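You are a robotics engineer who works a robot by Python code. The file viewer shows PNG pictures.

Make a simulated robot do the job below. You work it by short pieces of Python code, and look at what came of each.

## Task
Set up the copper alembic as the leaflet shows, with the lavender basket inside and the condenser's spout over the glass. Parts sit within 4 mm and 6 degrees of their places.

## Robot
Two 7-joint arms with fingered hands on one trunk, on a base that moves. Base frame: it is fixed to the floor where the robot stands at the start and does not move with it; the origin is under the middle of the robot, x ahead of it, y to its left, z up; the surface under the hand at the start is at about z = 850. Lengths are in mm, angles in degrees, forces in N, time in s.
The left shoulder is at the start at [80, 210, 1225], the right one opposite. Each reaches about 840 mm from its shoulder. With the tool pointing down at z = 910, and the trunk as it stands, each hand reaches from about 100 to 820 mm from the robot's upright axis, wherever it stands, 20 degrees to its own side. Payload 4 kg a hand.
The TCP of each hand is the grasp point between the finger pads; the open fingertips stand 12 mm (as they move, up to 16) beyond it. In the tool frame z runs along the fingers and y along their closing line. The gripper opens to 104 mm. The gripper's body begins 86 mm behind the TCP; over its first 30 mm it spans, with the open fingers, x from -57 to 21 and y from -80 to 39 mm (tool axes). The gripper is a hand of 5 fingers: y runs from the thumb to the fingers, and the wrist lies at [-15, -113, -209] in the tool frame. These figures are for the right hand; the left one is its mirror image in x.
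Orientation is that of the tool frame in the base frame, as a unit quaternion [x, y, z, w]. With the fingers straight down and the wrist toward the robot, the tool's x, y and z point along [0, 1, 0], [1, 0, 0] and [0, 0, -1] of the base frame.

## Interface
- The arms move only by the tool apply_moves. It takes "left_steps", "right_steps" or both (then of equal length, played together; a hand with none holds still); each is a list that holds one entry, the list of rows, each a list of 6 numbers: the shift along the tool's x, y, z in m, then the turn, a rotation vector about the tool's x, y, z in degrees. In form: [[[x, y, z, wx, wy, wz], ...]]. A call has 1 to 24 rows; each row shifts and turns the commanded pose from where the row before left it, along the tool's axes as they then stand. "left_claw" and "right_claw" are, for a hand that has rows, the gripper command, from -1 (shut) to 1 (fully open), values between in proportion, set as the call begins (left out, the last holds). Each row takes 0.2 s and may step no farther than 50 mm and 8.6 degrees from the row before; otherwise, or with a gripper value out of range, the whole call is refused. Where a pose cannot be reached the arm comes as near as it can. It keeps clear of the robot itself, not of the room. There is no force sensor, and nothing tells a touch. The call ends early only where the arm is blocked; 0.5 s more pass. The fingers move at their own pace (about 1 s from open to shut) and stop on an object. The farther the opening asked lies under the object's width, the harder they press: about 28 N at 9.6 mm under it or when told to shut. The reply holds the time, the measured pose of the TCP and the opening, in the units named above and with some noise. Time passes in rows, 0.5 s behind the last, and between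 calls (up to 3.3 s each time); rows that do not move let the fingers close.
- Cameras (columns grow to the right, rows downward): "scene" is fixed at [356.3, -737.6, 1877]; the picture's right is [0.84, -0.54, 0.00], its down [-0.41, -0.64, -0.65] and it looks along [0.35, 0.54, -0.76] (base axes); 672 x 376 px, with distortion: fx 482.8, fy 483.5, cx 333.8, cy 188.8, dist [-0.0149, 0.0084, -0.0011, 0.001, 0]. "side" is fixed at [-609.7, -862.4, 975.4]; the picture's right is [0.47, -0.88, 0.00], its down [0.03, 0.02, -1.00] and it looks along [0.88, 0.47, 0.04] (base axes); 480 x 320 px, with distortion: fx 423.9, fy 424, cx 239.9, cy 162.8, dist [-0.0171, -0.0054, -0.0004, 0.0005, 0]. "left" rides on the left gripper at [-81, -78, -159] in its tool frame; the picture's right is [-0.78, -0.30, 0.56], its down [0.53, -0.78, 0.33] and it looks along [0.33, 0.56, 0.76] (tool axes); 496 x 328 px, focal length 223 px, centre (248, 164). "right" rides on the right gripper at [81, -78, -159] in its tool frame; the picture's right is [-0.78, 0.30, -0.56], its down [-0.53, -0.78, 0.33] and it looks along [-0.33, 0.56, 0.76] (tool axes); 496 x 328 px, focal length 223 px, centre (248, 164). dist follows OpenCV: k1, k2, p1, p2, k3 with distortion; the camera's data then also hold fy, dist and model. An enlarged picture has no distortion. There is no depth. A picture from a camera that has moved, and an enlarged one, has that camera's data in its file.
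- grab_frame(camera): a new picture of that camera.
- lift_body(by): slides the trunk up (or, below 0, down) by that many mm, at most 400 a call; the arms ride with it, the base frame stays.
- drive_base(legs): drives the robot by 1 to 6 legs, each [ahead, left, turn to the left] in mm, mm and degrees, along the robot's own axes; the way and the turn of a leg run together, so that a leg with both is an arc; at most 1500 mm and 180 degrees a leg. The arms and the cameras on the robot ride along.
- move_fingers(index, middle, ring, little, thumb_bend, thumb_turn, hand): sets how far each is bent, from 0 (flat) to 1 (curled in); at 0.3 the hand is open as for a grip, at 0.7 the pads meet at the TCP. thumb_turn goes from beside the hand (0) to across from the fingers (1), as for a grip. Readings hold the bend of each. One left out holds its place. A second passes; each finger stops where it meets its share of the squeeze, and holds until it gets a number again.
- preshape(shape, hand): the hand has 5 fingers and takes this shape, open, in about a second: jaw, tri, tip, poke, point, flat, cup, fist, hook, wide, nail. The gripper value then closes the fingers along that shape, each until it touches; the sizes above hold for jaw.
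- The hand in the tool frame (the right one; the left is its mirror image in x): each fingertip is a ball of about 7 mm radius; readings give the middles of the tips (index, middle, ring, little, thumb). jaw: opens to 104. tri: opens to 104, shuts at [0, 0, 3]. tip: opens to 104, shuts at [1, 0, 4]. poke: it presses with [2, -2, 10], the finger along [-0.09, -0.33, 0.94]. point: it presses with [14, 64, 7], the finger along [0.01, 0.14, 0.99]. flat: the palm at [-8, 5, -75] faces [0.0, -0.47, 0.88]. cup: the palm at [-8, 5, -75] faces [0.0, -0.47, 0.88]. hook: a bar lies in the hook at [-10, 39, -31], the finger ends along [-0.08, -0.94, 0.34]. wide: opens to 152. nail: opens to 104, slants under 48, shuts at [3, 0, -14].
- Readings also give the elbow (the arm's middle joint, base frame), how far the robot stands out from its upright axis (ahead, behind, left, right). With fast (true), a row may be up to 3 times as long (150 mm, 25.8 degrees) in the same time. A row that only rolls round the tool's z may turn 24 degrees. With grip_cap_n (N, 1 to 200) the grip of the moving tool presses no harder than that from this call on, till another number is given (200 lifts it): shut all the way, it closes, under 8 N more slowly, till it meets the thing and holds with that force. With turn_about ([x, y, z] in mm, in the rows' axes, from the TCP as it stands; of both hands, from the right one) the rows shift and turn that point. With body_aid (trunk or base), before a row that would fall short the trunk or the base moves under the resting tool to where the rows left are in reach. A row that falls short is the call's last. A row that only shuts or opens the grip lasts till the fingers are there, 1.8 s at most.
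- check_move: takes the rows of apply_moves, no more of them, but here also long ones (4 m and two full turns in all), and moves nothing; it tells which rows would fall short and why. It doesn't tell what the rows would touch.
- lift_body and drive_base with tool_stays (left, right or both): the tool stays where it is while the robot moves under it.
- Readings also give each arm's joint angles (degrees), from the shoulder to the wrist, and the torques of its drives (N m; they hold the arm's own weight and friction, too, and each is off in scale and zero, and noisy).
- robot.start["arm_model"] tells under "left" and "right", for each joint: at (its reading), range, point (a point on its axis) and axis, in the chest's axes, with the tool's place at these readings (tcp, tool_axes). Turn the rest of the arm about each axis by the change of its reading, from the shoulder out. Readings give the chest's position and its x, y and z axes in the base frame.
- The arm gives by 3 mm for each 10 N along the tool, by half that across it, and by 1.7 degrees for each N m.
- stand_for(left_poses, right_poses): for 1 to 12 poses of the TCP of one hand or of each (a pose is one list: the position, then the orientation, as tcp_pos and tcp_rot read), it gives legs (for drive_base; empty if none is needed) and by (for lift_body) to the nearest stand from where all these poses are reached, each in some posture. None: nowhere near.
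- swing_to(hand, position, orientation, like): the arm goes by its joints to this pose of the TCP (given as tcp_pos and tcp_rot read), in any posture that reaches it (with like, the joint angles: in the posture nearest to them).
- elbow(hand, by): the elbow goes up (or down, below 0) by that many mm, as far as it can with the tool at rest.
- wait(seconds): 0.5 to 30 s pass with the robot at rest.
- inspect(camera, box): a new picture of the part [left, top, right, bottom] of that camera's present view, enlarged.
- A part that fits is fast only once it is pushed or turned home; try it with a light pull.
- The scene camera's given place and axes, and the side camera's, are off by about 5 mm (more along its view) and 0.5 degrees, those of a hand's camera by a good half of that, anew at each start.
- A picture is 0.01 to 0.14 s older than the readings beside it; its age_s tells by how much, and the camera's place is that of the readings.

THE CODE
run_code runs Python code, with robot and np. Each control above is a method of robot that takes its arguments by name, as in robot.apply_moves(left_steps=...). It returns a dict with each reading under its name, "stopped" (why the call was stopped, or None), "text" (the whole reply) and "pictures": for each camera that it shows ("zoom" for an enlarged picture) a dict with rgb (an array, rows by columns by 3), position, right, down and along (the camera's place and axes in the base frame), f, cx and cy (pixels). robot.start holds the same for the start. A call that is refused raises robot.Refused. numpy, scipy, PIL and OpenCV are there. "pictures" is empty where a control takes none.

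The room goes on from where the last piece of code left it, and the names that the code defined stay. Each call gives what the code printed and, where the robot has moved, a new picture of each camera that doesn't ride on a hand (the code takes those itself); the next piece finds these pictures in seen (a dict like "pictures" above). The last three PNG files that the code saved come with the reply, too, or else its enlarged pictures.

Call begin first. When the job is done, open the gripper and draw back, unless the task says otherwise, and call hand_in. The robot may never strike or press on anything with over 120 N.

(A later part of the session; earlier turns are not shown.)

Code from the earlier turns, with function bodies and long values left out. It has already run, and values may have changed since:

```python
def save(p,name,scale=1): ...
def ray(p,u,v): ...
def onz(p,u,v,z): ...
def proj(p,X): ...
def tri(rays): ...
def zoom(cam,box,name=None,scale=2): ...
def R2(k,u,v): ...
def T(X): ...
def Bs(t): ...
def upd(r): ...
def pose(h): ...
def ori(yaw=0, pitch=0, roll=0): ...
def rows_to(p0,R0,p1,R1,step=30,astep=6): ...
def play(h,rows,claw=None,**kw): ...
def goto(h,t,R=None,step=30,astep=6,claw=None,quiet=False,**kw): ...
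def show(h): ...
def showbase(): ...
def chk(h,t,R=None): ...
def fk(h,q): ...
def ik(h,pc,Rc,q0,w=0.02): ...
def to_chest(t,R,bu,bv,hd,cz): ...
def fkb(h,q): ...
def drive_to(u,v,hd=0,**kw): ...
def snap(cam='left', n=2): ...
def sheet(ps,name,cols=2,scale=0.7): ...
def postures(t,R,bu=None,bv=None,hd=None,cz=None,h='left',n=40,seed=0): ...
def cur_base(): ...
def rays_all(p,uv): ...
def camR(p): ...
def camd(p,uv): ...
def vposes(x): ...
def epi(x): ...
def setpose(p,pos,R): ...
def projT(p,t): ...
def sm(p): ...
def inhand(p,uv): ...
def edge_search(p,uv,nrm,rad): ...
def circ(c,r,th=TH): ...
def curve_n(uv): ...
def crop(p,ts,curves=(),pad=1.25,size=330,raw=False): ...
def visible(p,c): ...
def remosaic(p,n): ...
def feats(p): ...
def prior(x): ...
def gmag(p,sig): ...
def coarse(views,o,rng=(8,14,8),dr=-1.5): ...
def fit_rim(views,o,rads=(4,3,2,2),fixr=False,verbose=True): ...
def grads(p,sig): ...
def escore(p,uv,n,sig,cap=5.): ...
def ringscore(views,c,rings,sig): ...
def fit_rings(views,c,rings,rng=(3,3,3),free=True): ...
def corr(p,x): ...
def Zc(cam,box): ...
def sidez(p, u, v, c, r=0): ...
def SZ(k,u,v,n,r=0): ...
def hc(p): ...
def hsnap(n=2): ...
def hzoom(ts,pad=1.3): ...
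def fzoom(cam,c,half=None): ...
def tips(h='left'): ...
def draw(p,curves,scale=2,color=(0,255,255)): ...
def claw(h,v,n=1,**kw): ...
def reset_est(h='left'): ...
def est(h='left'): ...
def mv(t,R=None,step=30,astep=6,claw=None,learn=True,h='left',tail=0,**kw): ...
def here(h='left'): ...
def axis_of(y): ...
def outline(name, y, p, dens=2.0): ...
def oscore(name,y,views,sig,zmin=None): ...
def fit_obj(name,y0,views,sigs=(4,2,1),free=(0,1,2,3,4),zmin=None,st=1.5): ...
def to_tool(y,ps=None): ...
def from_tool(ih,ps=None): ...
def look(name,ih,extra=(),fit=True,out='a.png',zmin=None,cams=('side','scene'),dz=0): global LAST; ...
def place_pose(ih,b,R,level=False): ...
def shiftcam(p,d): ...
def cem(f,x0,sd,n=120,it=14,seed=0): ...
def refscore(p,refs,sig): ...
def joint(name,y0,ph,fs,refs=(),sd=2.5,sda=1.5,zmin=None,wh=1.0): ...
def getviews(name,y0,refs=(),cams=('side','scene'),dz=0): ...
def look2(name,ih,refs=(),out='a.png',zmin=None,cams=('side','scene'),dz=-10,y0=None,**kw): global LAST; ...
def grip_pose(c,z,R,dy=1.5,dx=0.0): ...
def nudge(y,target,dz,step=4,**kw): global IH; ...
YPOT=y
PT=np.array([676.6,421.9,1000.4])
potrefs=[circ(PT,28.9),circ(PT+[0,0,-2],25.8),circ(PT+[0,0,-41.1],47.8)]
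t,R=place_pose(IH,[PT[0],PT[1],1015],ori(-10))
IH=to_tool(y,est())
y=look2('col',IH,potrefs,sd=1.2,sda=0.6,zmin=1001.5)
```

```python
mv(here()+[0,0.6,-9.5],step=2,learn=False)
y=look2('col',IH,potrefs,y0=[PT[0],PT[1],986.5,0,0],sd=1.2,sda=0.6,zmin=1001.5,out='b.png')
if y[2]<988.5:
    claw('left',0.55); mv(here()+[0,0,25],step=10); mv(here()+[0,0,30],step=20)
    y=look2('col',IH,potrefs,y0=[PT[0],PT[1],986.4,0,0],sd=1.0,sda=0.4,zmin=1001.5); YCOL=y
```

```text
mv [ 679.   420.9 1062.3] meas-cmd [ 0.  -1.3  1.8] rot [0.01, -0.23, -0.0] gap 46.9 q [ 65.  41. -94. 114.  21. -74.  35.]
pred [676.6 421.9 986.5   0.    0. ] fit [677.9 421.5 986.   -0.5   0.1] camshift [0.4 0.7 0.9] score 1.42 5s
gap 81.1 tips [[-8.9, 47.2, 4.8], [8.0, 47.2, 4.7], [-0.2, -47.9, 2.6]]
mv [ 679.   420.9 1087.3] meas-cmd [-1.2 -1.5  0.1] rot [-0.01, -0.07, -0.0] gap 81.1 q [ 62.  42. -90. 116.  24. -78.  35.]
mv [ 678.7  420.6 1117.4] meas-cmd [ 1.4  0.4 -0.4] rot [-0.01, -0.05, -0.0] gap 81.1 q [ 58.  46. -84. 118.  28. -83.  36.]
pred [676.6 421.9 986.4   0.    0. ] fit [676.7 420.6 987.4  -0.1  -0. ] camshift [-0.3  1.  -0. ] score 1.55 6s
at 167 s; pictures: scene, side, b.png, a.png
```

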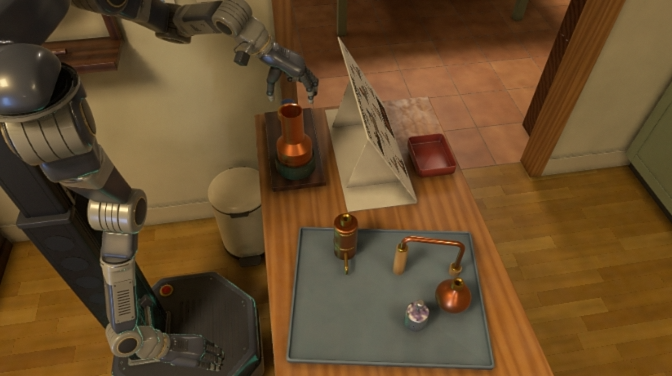

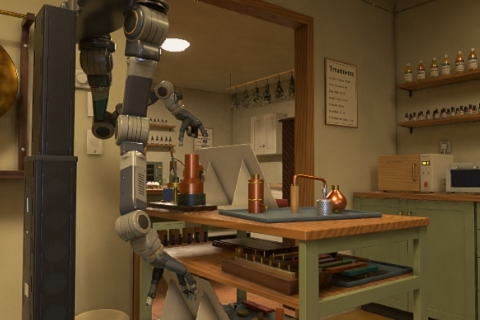

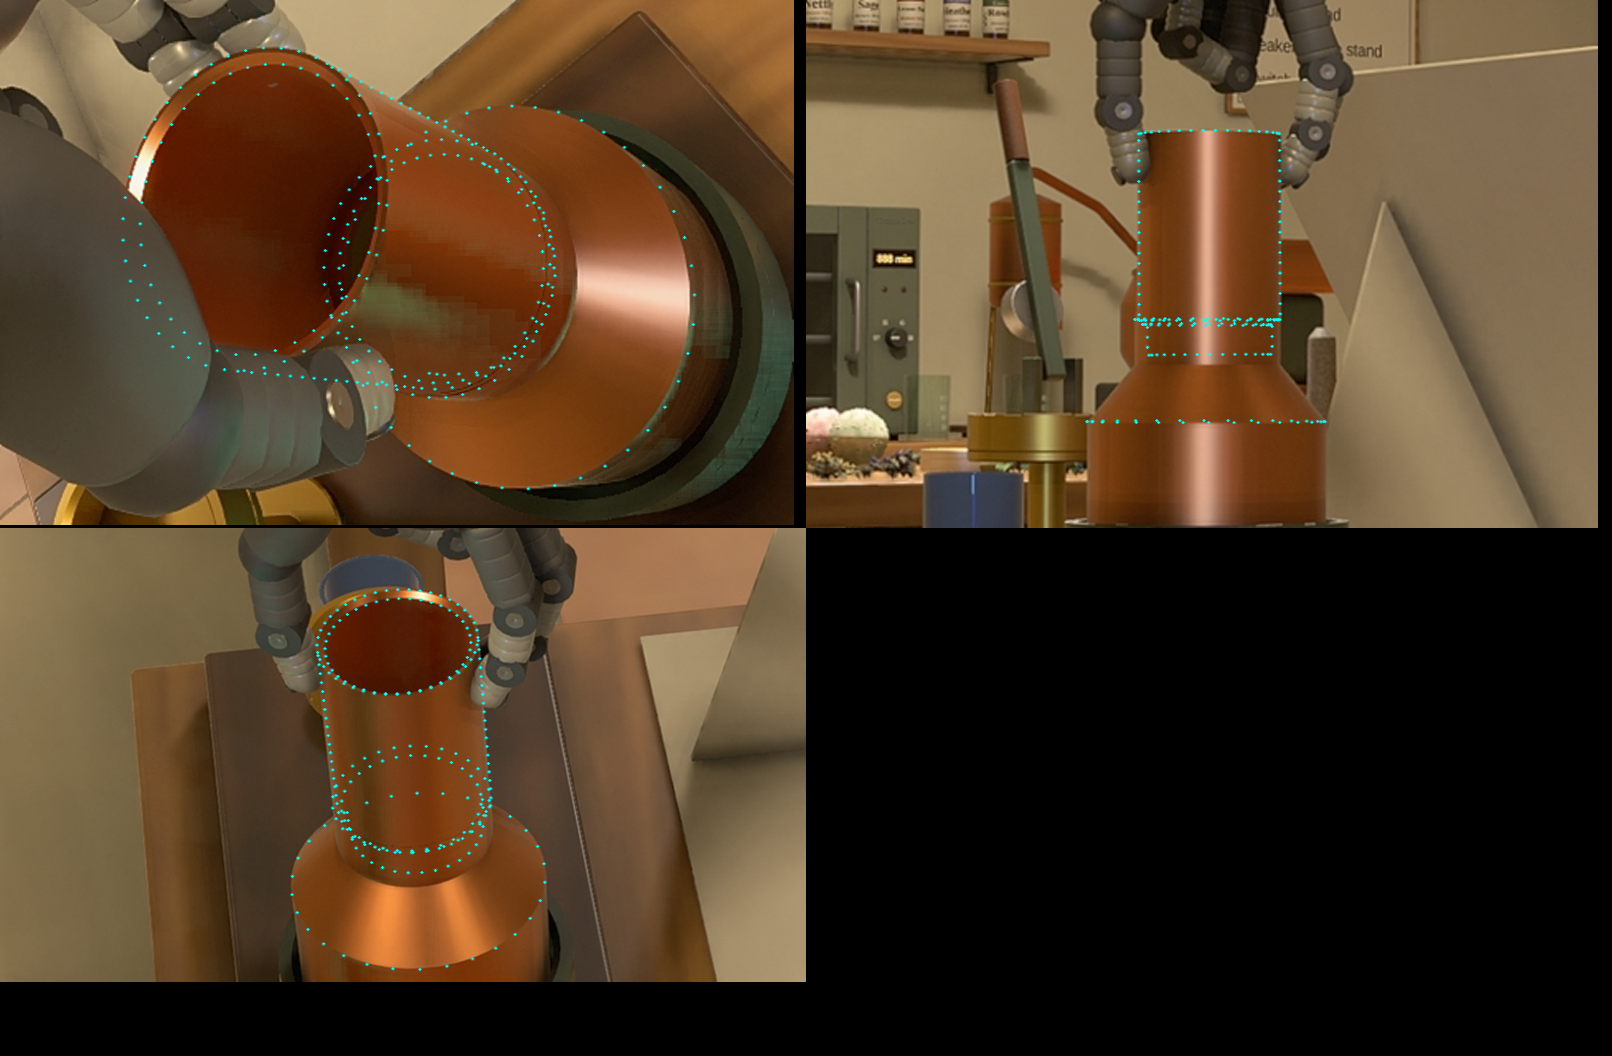

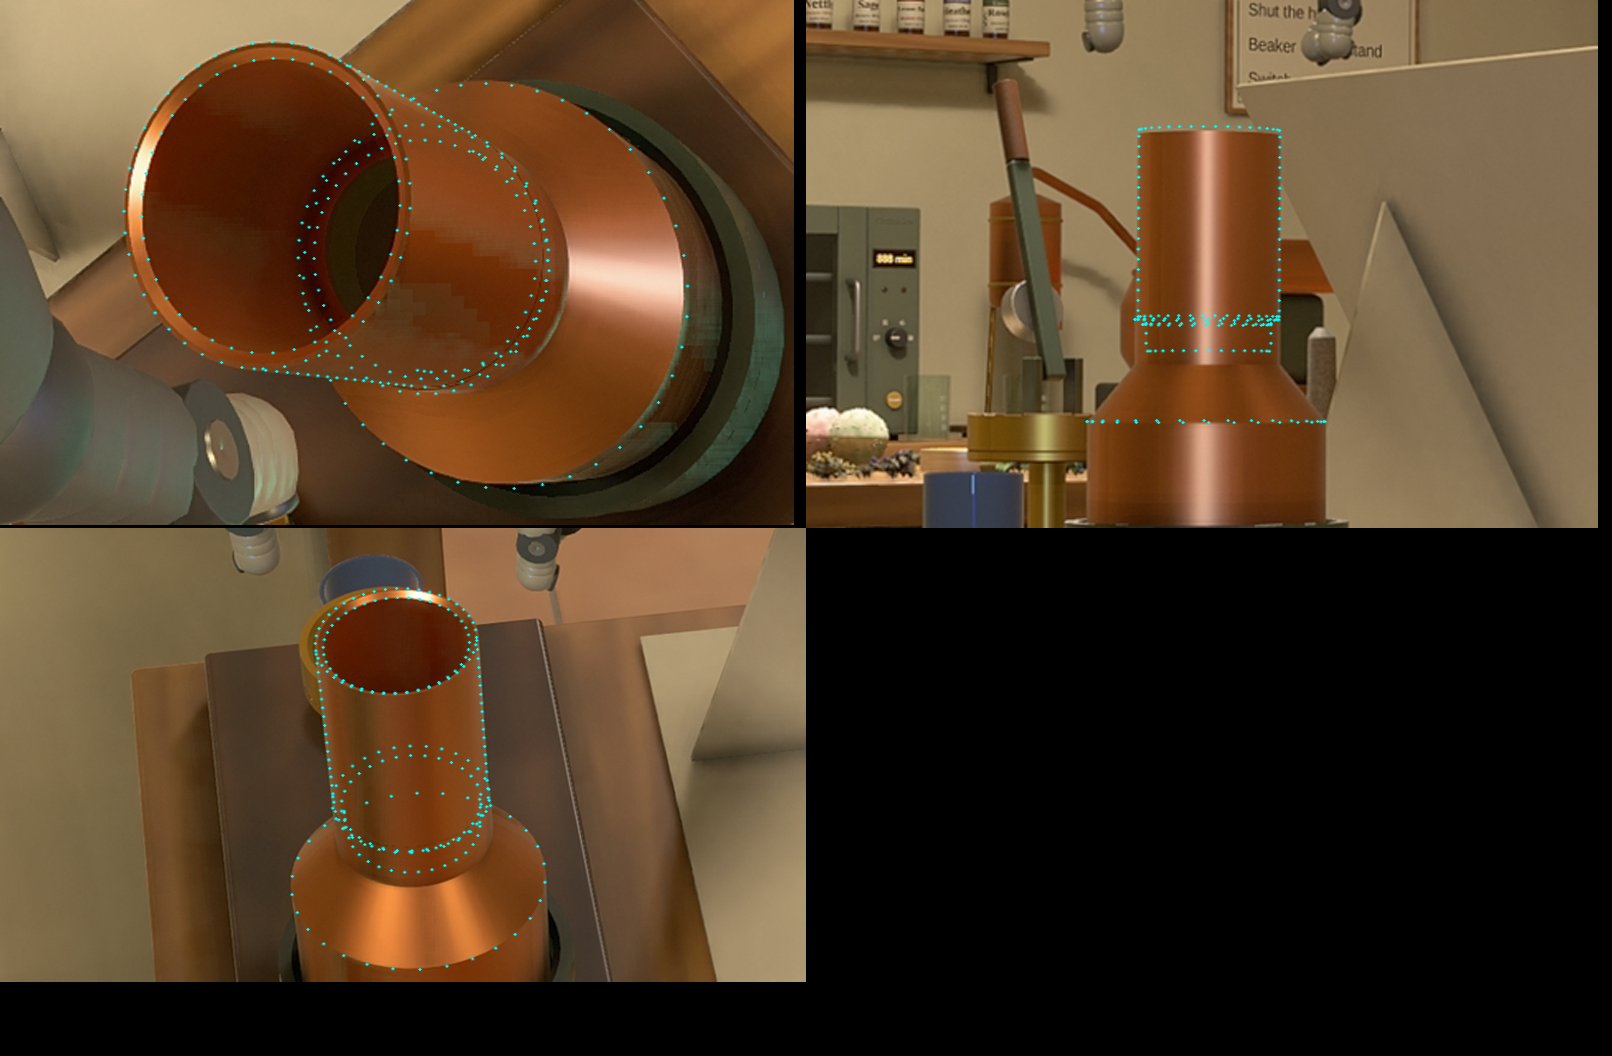

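```python
mv([672,400,1150],ori(-10))
drive_to(232,-160,0); reset_est(); show('left')
K=np.array([882.4,-87.2,948.4]); R=ori(-20); t=grip_pose(K,945,R,dy=1.0)
chk('left',t,R)
mv(t+[0,0,130],R); mv(t+[0,0,45],R,step=20)
for v in (-0.7,-1): claw('left',v,grip_cap_n=12)
claw('left',-0.25)
y=look2('basket',None,y0=[K[0],K[1],857,0,0],sd=1,sda=0.3,dz=25); print(tips()); show('left')
```

```text
mv [ 672  400 1150] meas-cmd [ 1.1 -0.2 -0.1] rot [0.23, 0.11, 0.46] gap 81.1 q [ 49.  50. -77. 120.  31. -92.  42.]
base [ 229.4 -161.3] -0.8999999999999986 chest z 1404.8 out [521.0, 270.0, 468.0, 335.0]
left T [ 678.7  -35.3 1150.3] yaw/tiltV/tiltU [-10.1   0.1   0.2] gap 81.1 q [ 49.4  50.1 -77.3 120.5  30.9 -91.9  41.9] elbow [ 449.7  231.  1209.8]
every row is in reach
left fingertips at the last pose, as now bent (base frame): [[798.0, -478.0, 940.0], [810.0, -466.0, 940.0], [783.0, -416.0, 1000.0], [791.0, -407.0, 1006.0], [736.0, -405.0, 941.0]]
mv [ 883.3  -87.5 1075. ] meas-cmd [0.1 2.2 1. ] rot [0.08, 0.08, 0.36] gap 81.1 q [ 21.  60. -68.  64.  42. -59.  19.]
mv [883.3 -87.5 990. ] meas-cmd [ 0.3  0.7 -0.1] rot [0.07, 0.25, -0.25] gap 81.1 q [ 18.  54. -70.  54.  40. -47.  16.]
gap 17.9 tips [[-8.3, 12.8, 3.0], [9.4, 12.6, 3.2], [-1.3, -13.5, 1.9]]
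gap 0.2 tips [[-8.3, 3.1, 3.9], [9.1, 4.0, 3.5], [0.4, -4.0, 1.9]]
gap 37.8 tips [[-9.5, 26.3, 4.1], [7.5, 27.4, 4.1], [0.2, -27.9, 3.2]]
pred [882.4 -87.2 857.    0.    0. ] fit [881.3 -87.7 856.4   2.4   0.6] camshift [-0.2 -0.1 -0.1] score 0.44 4s
[[ 904.7 -105.1  986. ]
 [ 911.7  -89.5  986. ]
 [ 885.4  -60.9 1045. ]
 [ 887.9  -49.4 1052.7]
 [ 857.2  -77.3  987.1]]
left T [883.4 -87.1 990.2] yaw/tiltV/tiltU [-20.2   0.2  -0.1] gap 37.8 q [ 18.5  54.  -69.8  53.9  40.1 -47.3  16.5] elbow [ 533.5  139.7 1224.3]
at 179 s; pictures: scene, side, a.png
```

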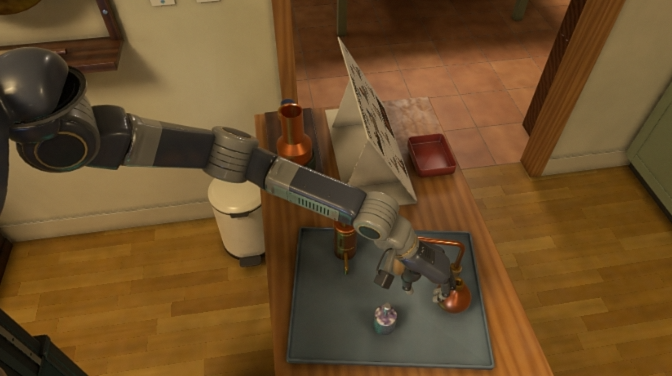

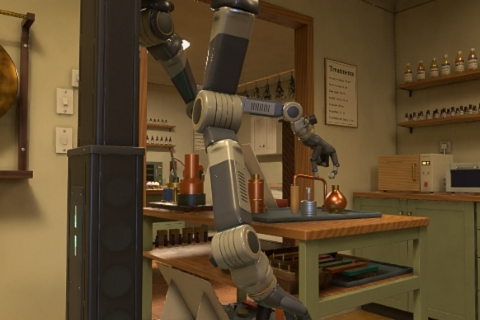

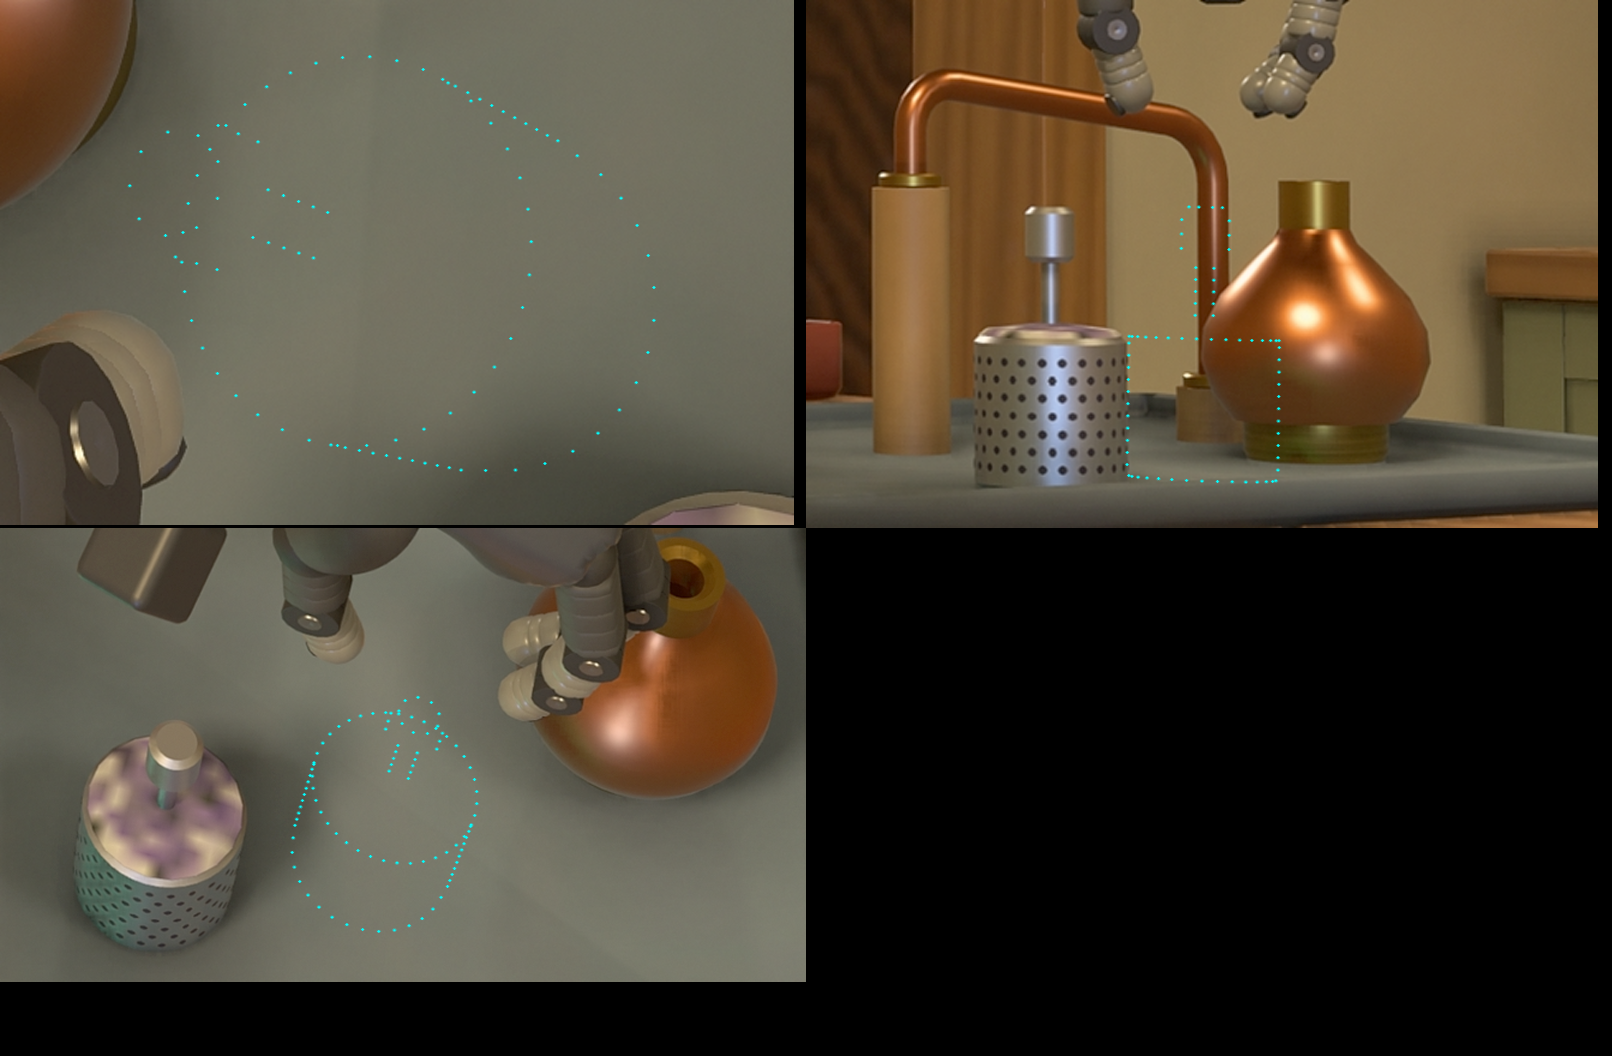

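```python
q=LAST['fixed']
X,e=tri([ray(q[0],(1049-806)/1.65,207/1.65),ray(q[1],176/1.2,(743-528)/1.2)]); print(T(X),e)
K=T(X)
y=look2('basket',None,y0=[K[0],K[1],857,0,0],sd=1.5,sda=0.3,dz=10); YB=y
for n,c in (('head',[974.6,-59]),('cond',[763.4,123.8])):
    fs=[fzoom(cam,[c[0],c[1],910],32) for cam in ('side','scene')]; print(n,fit_obj(n,[c[0],c[1],857,0,0],fs,sigs=(2,1),free=(0,1,2)))
fs=[fzoom(cam,[677,422,990],32) for cam in ('side','scene')]; print('pot',fit_obj('pot',YPOT,fs,sigs=(2,1),free=(0,1,2),zmin=921)); print('col',fit_obj('col',YCOL,fs,sigs=(2,1),free=(0,1,2),zmin=1001))
```

```text
[812.5 -83.4 948.6] [np.float64(0.1464072230965576), np.float64(0.14640722309657467)]
pred [812.5 -83.4 857.    0.    0. ] fit [812.8 -83.1 856.9   0.    0.1] camshift [ 0.3 -0.   1.6] score 1.57 7s
head (array([974.3, -59.3, 856.9,   0. ,   0. ]), np.float64(0.563))
cond (array([763. , 124.4, 856.9,   0. ,   0. ]), np.float64(0.495))
pot (array([676.8, 422.1, 905.1,  -0. ,   0.1]), np.float64(0.339))
col (array([677.2, 421.2, 986.9,  -0.1,  -0. ]), np.float64(0.468))
at 179 s; pictures: a.png
```

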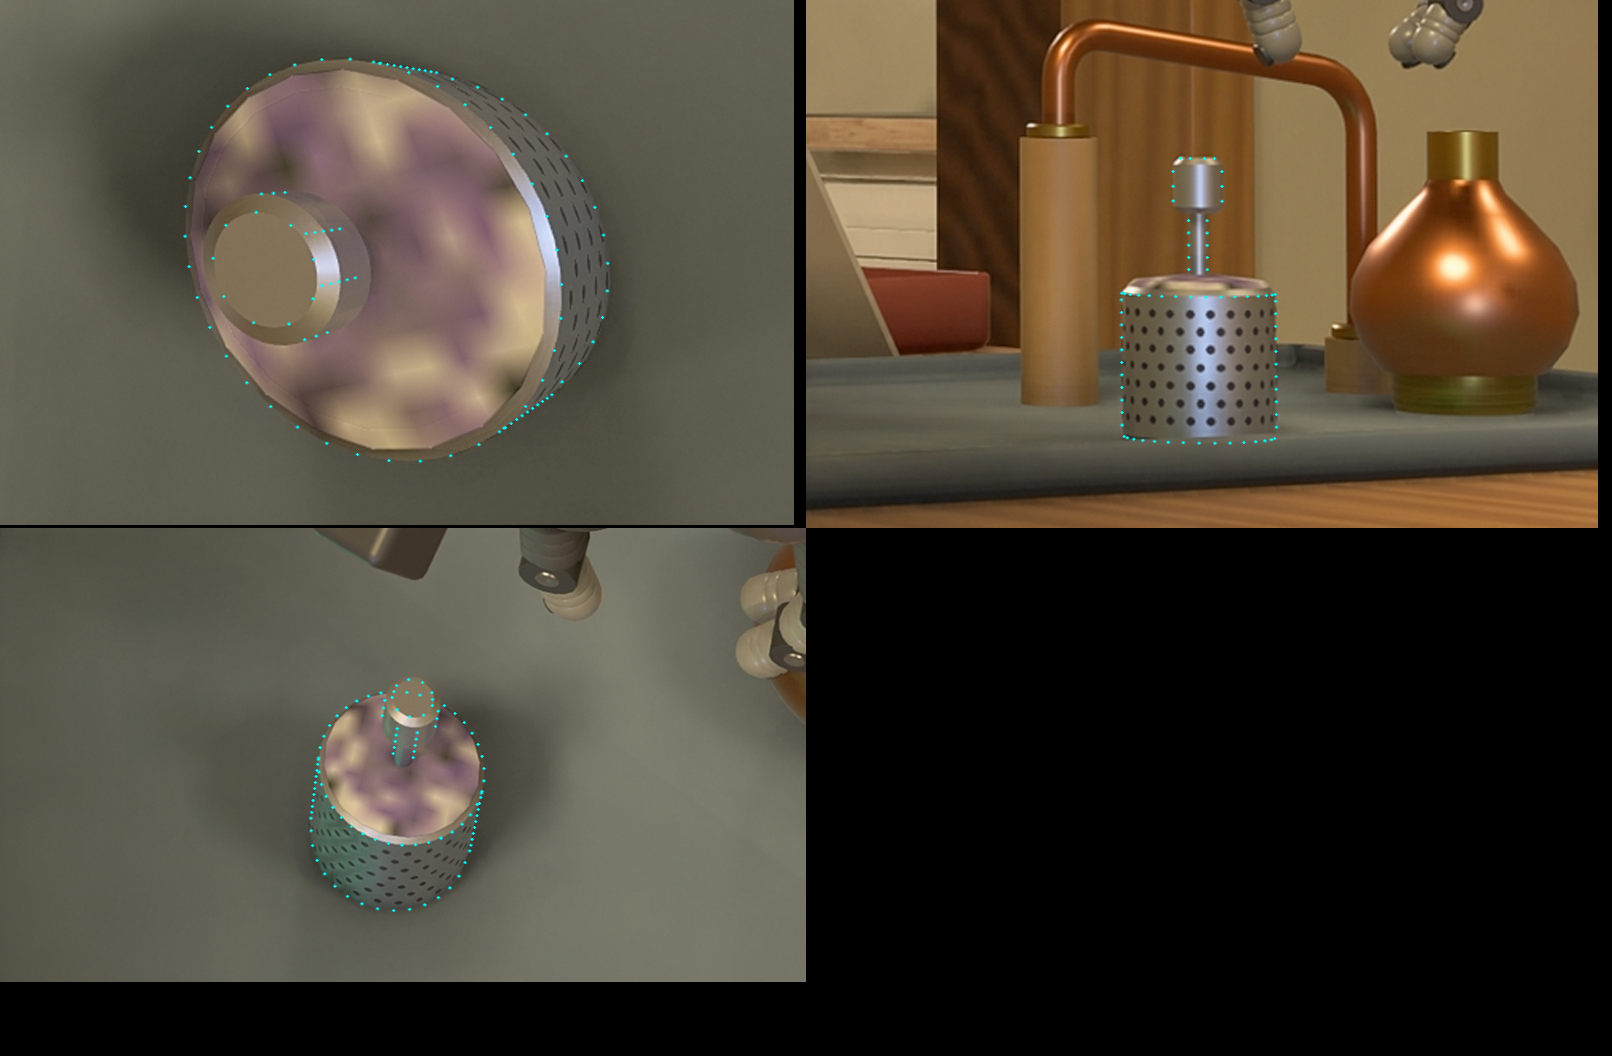

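```python
R=ori(-20); t=grip_pose(YB,944,R,dy=0.3)
mv(t+[0,0,45],R,step=20); mv(t+[0,0,22],R,step=10)
y=look2('basket',None,y0=YB,sd=1.0,sda=0.3,dz=15,out='b.png')
if np.linalg.norm(y[:2]-YB[:2])<1.5:
    mv(t,R,step=6)
    claw('left',-1,grip_cap_n=12); claw('left',-1,n=2)
    IH=to_tool(YB,est())
    mv(here()+[0,0,14],step=4)
    y=look2('basket',IH,dz=10)
```

```text
mv [813.1 -83.2 989. ] meas-cmd [-0.9 -0.7 -0.4] rot [-0.08, 0.08, 0.0] gap 37.8 q [ 31.  45. -76.  75.  29. -54.  24.]
mv [813.1 -83.2 966. ] meas-cmd [-0.9 -2.1  2. ] rot [-0.01, 0.16, -0.1] gap 37.8 q [ 30.  44. -77.  71.  29. -51.  24.]
pred [812.8 -83.1 856.9   0.    0.1] fit [812.9 -82.9 856.9   0.1  -0. ] camshift [-0.1  0.5  1.7] score 1.46 9s
mv [813.1 -83.2 944. ] meas-cmd [-1.4  0.8  0.6] rot [-0.01, 0.16, -0.1] gap 37.8 q [ 30.  42. -77.  68.  28. -47.  23.]
gap 8.8 tips [[-9.1, 9.8, 3.8], [9.2, 11.1, 3.5], [1.1, -15.9, 3.6]]
gap 6.2 tips [[-9.1, 9.8, 3.8], [9.7, 10.7, 2.8], [0.9, -12.3, 2.9]]
mv [812.7 -83.  958.1] meas-cmd [ 1.2  0.7 -0.4] rot [-0.08, 0.04, -0.08] gap 6.7 q [ 30.  43. -77.  70.  28. -49.  23.]
pred [813.1 -83.  870.8   0.1   0.2] fit [814.6 -81.  871.2   0.6  -1. ] camshift [-1.4  0.1 -0.1] score 1.47 7s
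at 186 s; pictures: scene, side, b.png, a.png
```

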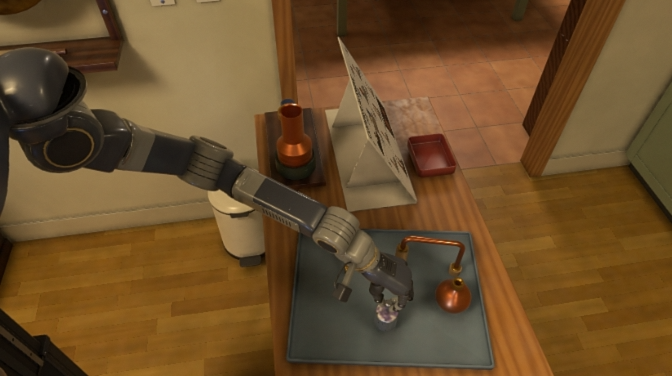

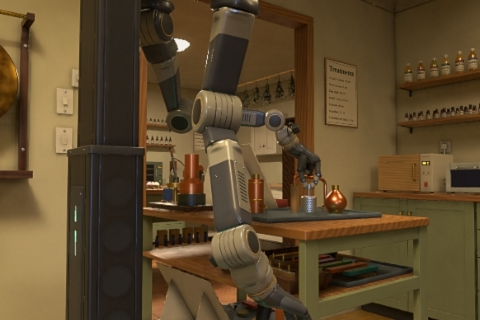

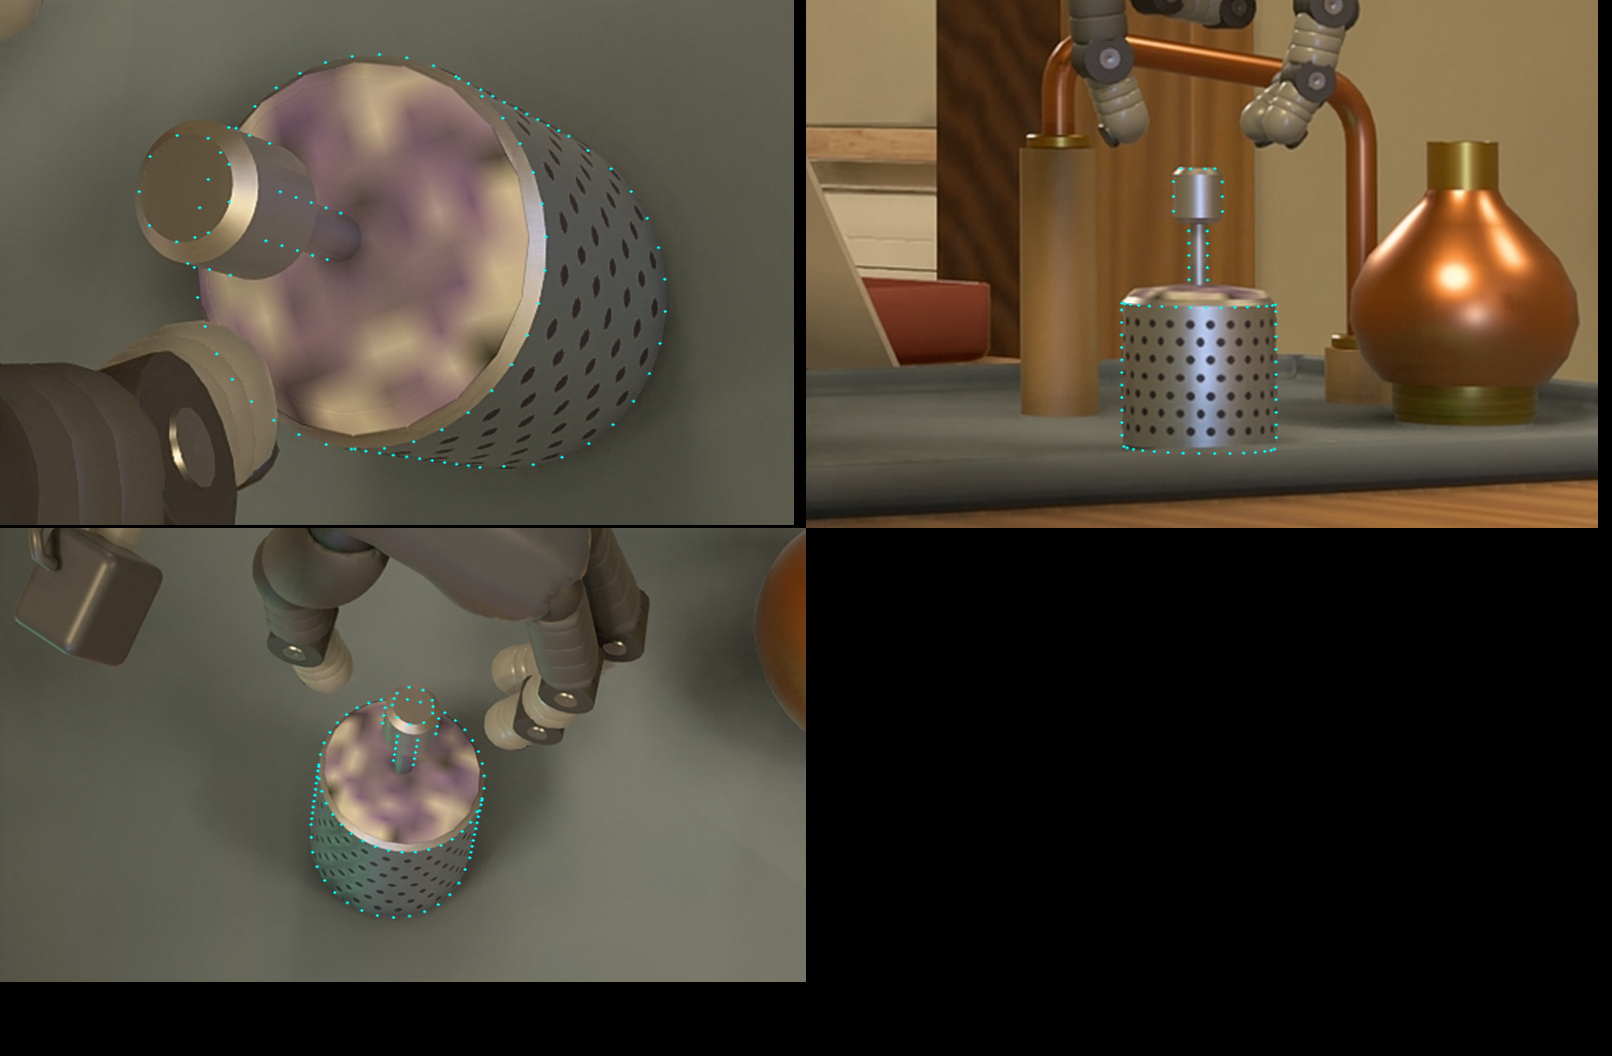

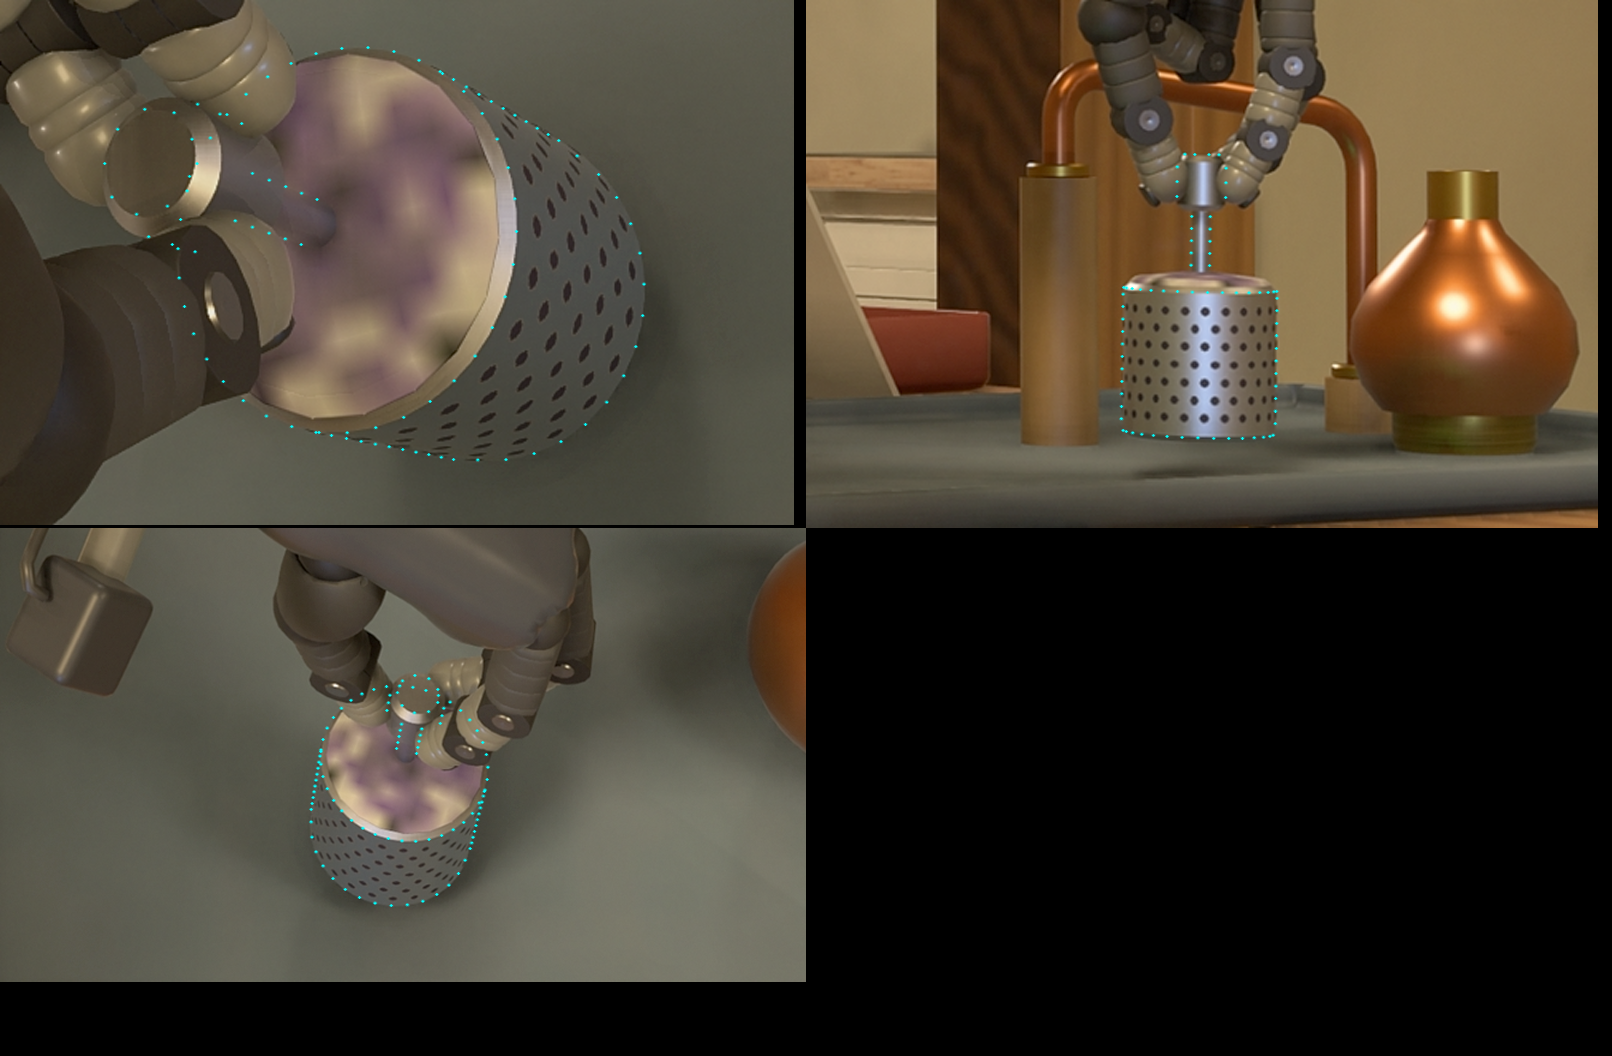

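```python
IH=to_tool(y,est())
mv(here()+[0,0,60],step=15); mv([700,-70,1145],ori(-10),step=20,astep=3)
upd(robot.lift_body(by=52)); reset_est(); show('left')
mv([670,-70,1200],step=15)
drive_to(221,275,0); reset_est(); show('left')
fs=[fzoom(cam,[677,422,1020],32) for cam in ('side','scene')]; yc,_=fit_obj('col',YCOL,fs,sigs=(2,1),free=(0,1,2),zmin=1001); print('col',yc,_)
CT=np.array([677.2,421.4,1075.8]); colrefs=[circ(CT,28.3),circ(CT+[0,0,-2],25.7),circ(PT+[0,0,-41.1],47.8)]
t,R=place_pose(IH,[CT[0],CT[1],1110],ori(-10),level=True); mv(t,R,step=15)
t,R=place_pose(IH,[CT[0],CT[1],1090],ori(-10),level=True); mv(t,R,step=10)
y=look2('basket',IH,colrefs)
```

```text
mv [ 813.   -82.8 1018. ] meas-cmd [-0.4  0.8 -0.9] rot [0.02, 0.11, -0.06] gap 7.1 q [ 31.  48. -75.  78.  31. -58.  24.]
mv [ 700  -70 1145] meas-cmd [ 0.1 -0.7 -1.7] rot [-0.16, -0.02, 0.05] gap 7.6 q [ 39.  49. -73. 114.  27. -92.  44.]
left T [ 699.5  -70.2 1195.1] yaw/tiltV/tiltU [-10.    0.1  -0.2] gap 5.3 q [ 38.6  48.7 -73.  114.1  26.7 -92.3  43.4] elbow [ 477.2  199.3 1253.6]
mv [ 670  -70 1200] meas-cmd [-1.4 -1.5 -0.5] rot [0.02, -0.16, 0.0] gap 6.5 q [ 40.  46. -75. 120.  25. -96.  45.]
base [228.  277.8] -0.1999999999999993 chest z 1456.3 out [491.0, 270.0, 435.0, 336.0]
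left T [ 662.5  371.8 1199.5] yaw/tiltV/tiltU [-9.3  0.2 -0. ] gap 6.5 q [ 40.1  46.4 -75.  120.3  24.7 -96.2  45.3] elbow [ 456.9  641.8 1243. ]
col [677.3 421.2 986.9  -0.1  -0. ] 0.415
mv [ 674.9  420.6 1196.8] meas-cmd [-1.2  0.6 -1.8] rot [0.05, 0.04, 0.31] gap 6.0 q [ 52.  44. -75. 120.  28. -90.  35.]
mv [ 674.9  420.6 1176.8] meas-cmd [-0.3  1.  -1. ] rot [0.12, 0.12, -0.21] gap 6.0 q [ 55.  42. -79. 119.  26. -87.  34.]
pred [ 677.   421.8 1089.7    0.    -0. ] fit [ 676.5  422.7 1091.4    0.     0.4] camshift [-0.5  0.7  0.6] score 2.02 11s
at 197 s; pictures: scene, side, a.png
```

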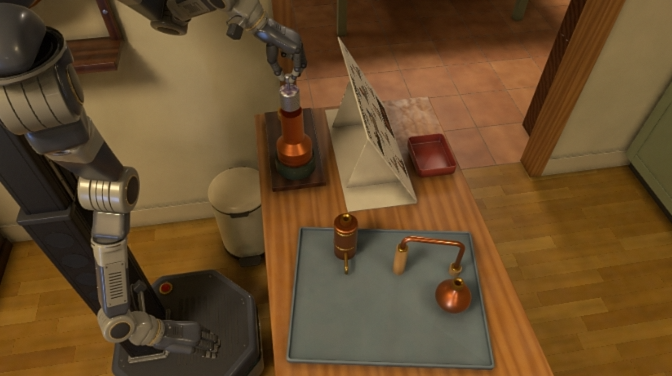

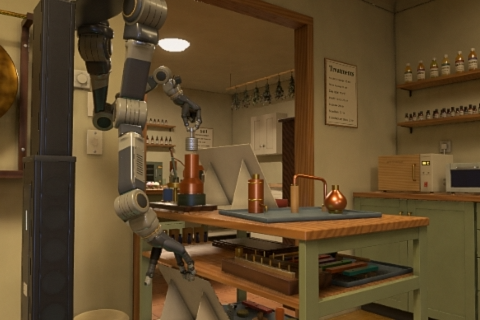

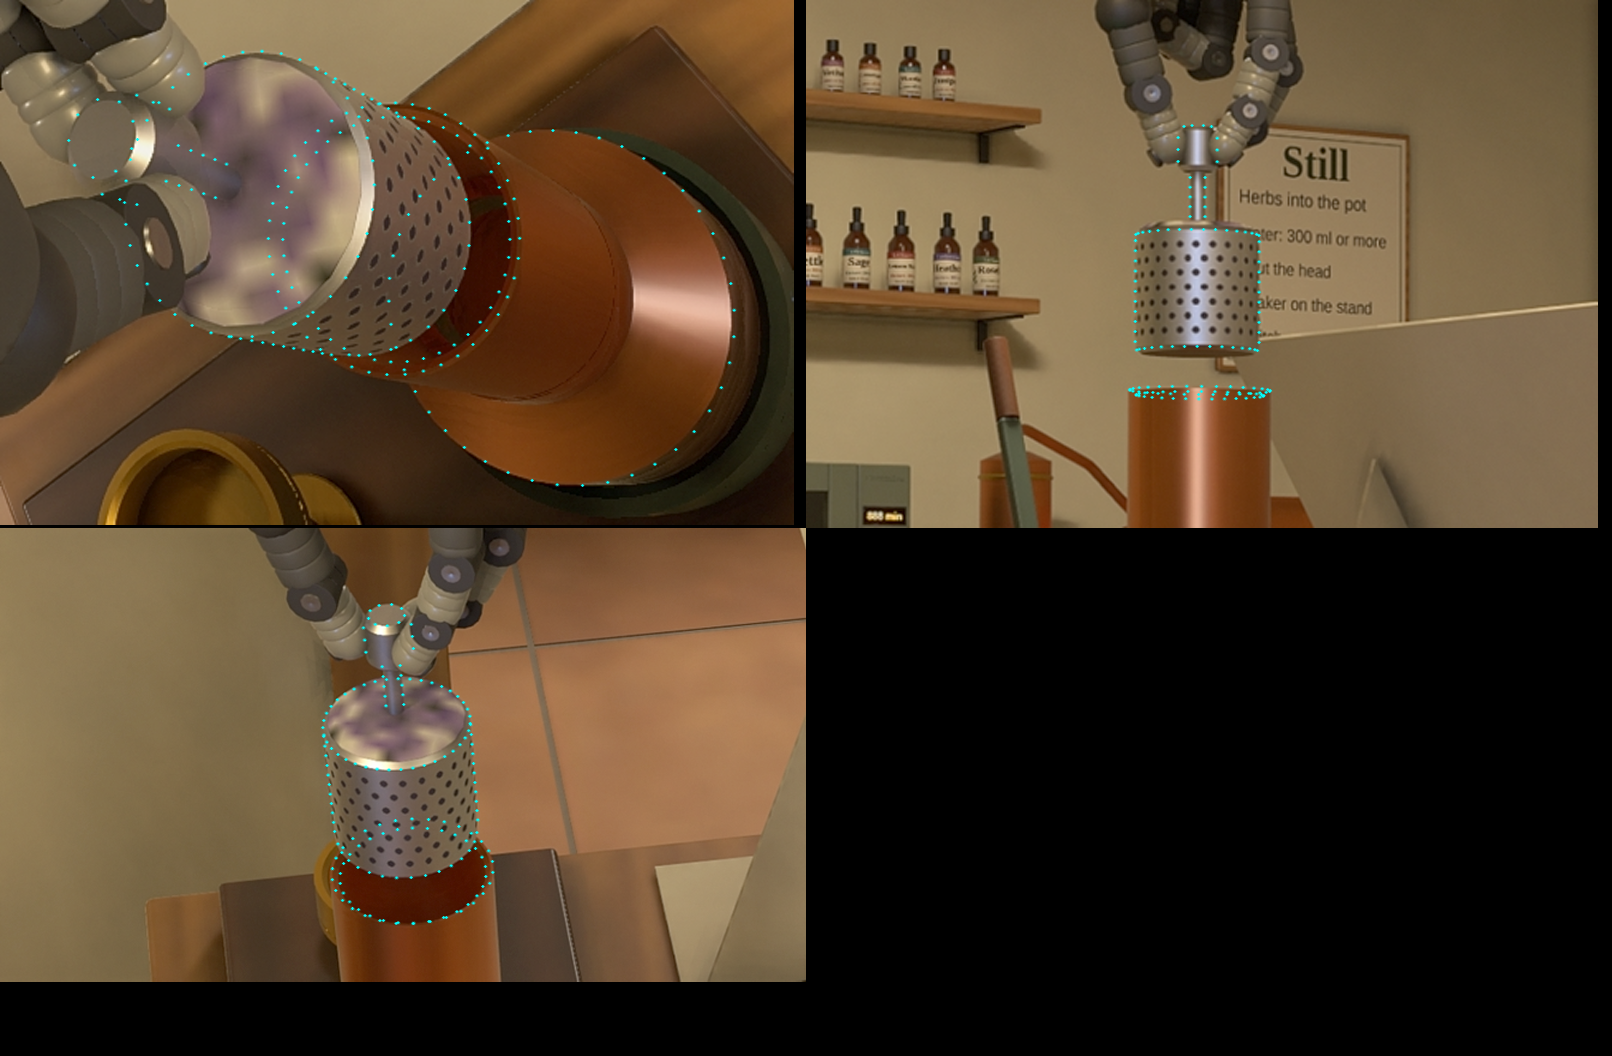

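```python
nudge(y,CT,-12)
y=look2('basket',IH,colrefs,sd=1.0,sda=0.5)
```

```text
mv [ 675.4  419.6 1164.5] meas-cmd [0.2 0.2 1.1] rot [0.08, 0.08, -0.14] gap 6.0 q [ 56.  40. -81. 118.  24. -85.  33.]
pred [ 677.2  421.5 1079.6    0.     0.4] fit [ 676.8  421.8 1080.5    0.     0.3] camshift [-0.4  1.3  1.5] score 2.07 10s
at 198 s; pictures: scene, side, a.png
```

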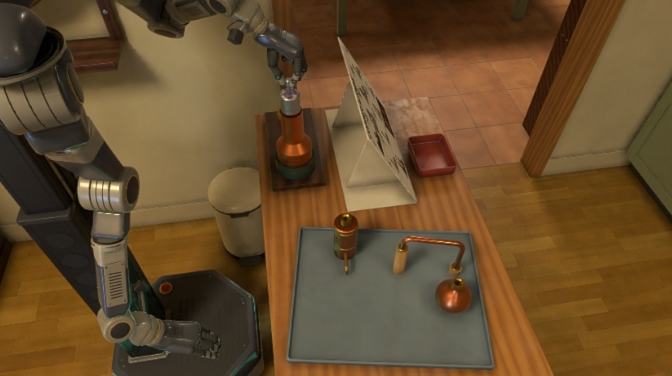

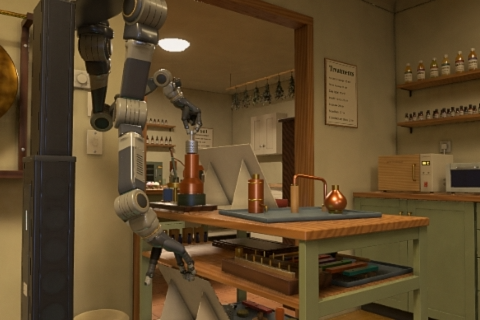

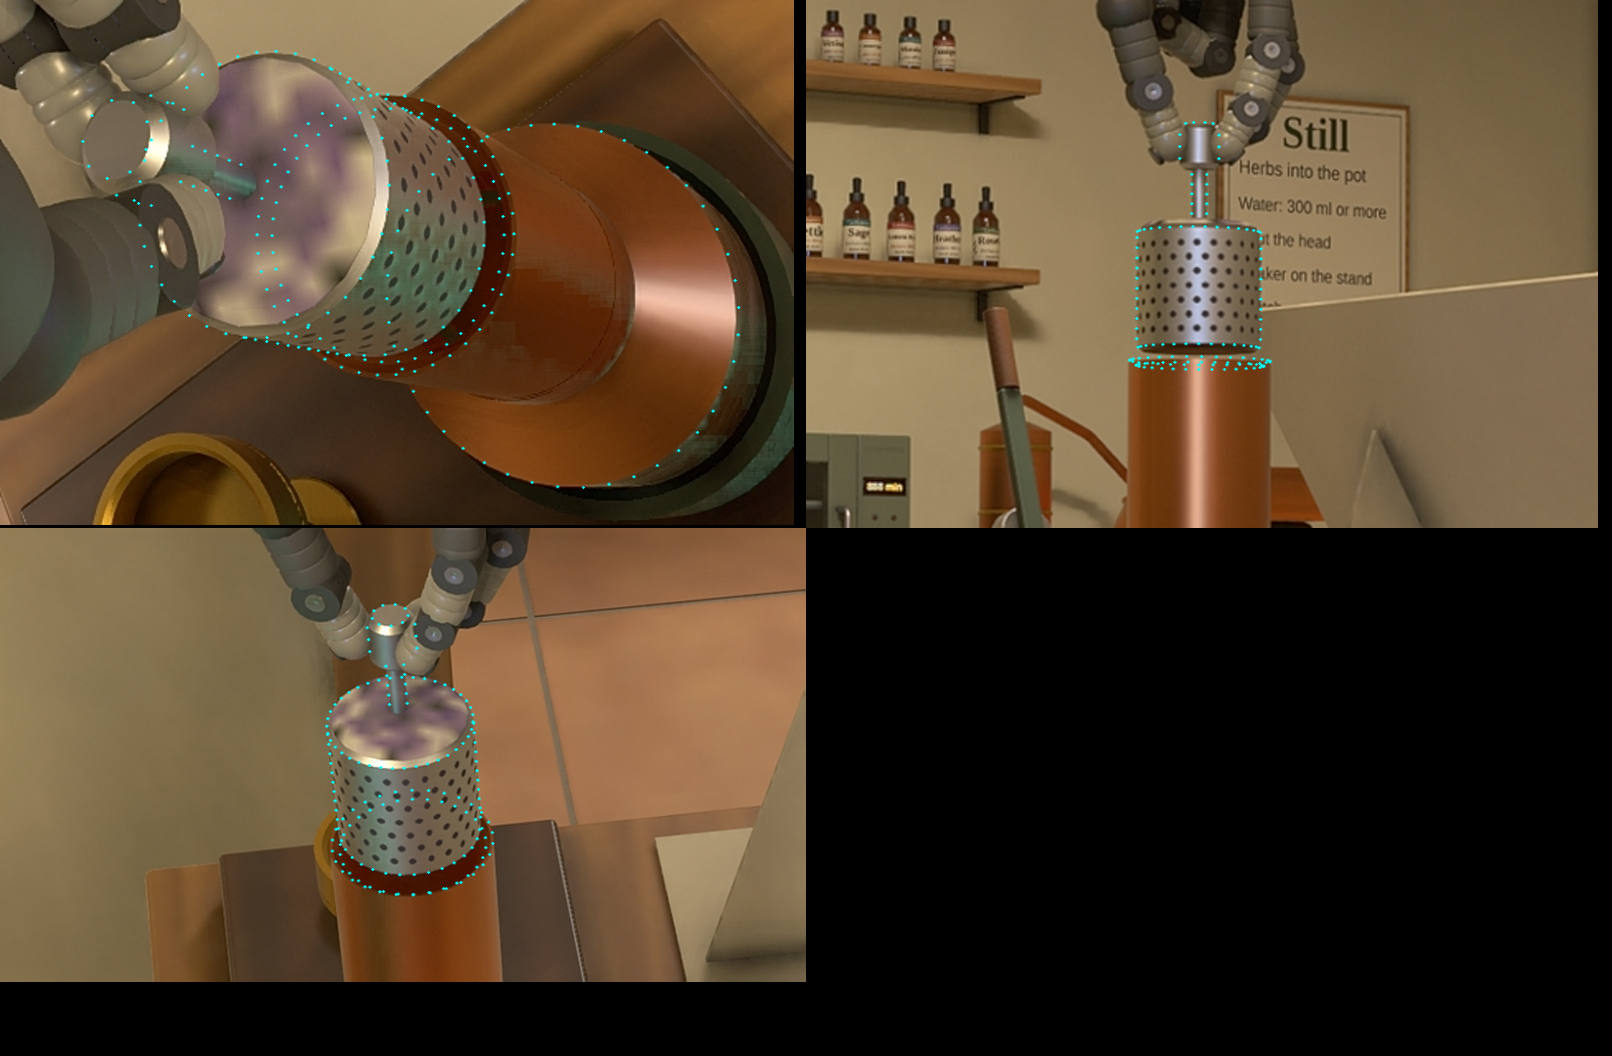

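```python
IH=to_tool(y,est())
mv(here()+[0.3,-0.3,-10],step=2,learn=False); mv(here()+[0,-0.1,-12],step=3,learn=False)
y=look2('basket',IH,colrefs,sd=1.0,sda=0.5,zmin=1077)
```

```text
mv [ 675.8  419.3 1154.8] meas-cmd [-1.3  1.  -0.3] rot [0.06, 0.06, -0.1] gap 6.0 q [ 58.  39. -83. 118.  23. -83.  32.]
mv [ 675.8  419.2 1142.8] meas-cmd [0.7 2.1 0.3] rot [0.06, 0.06, -0.1] gap 6.0 q [ 59.  37. -85. 117.  22. -81.  32.]
pred [ 677.1  421.4 1058.5    0.     0.3] fit [ 677.9  422.2 1058.1    0.     0.2] camshift [-0.   1.1  0.8] score 1.59 14s
at 201 s; pictures: scene, side, a.png
```

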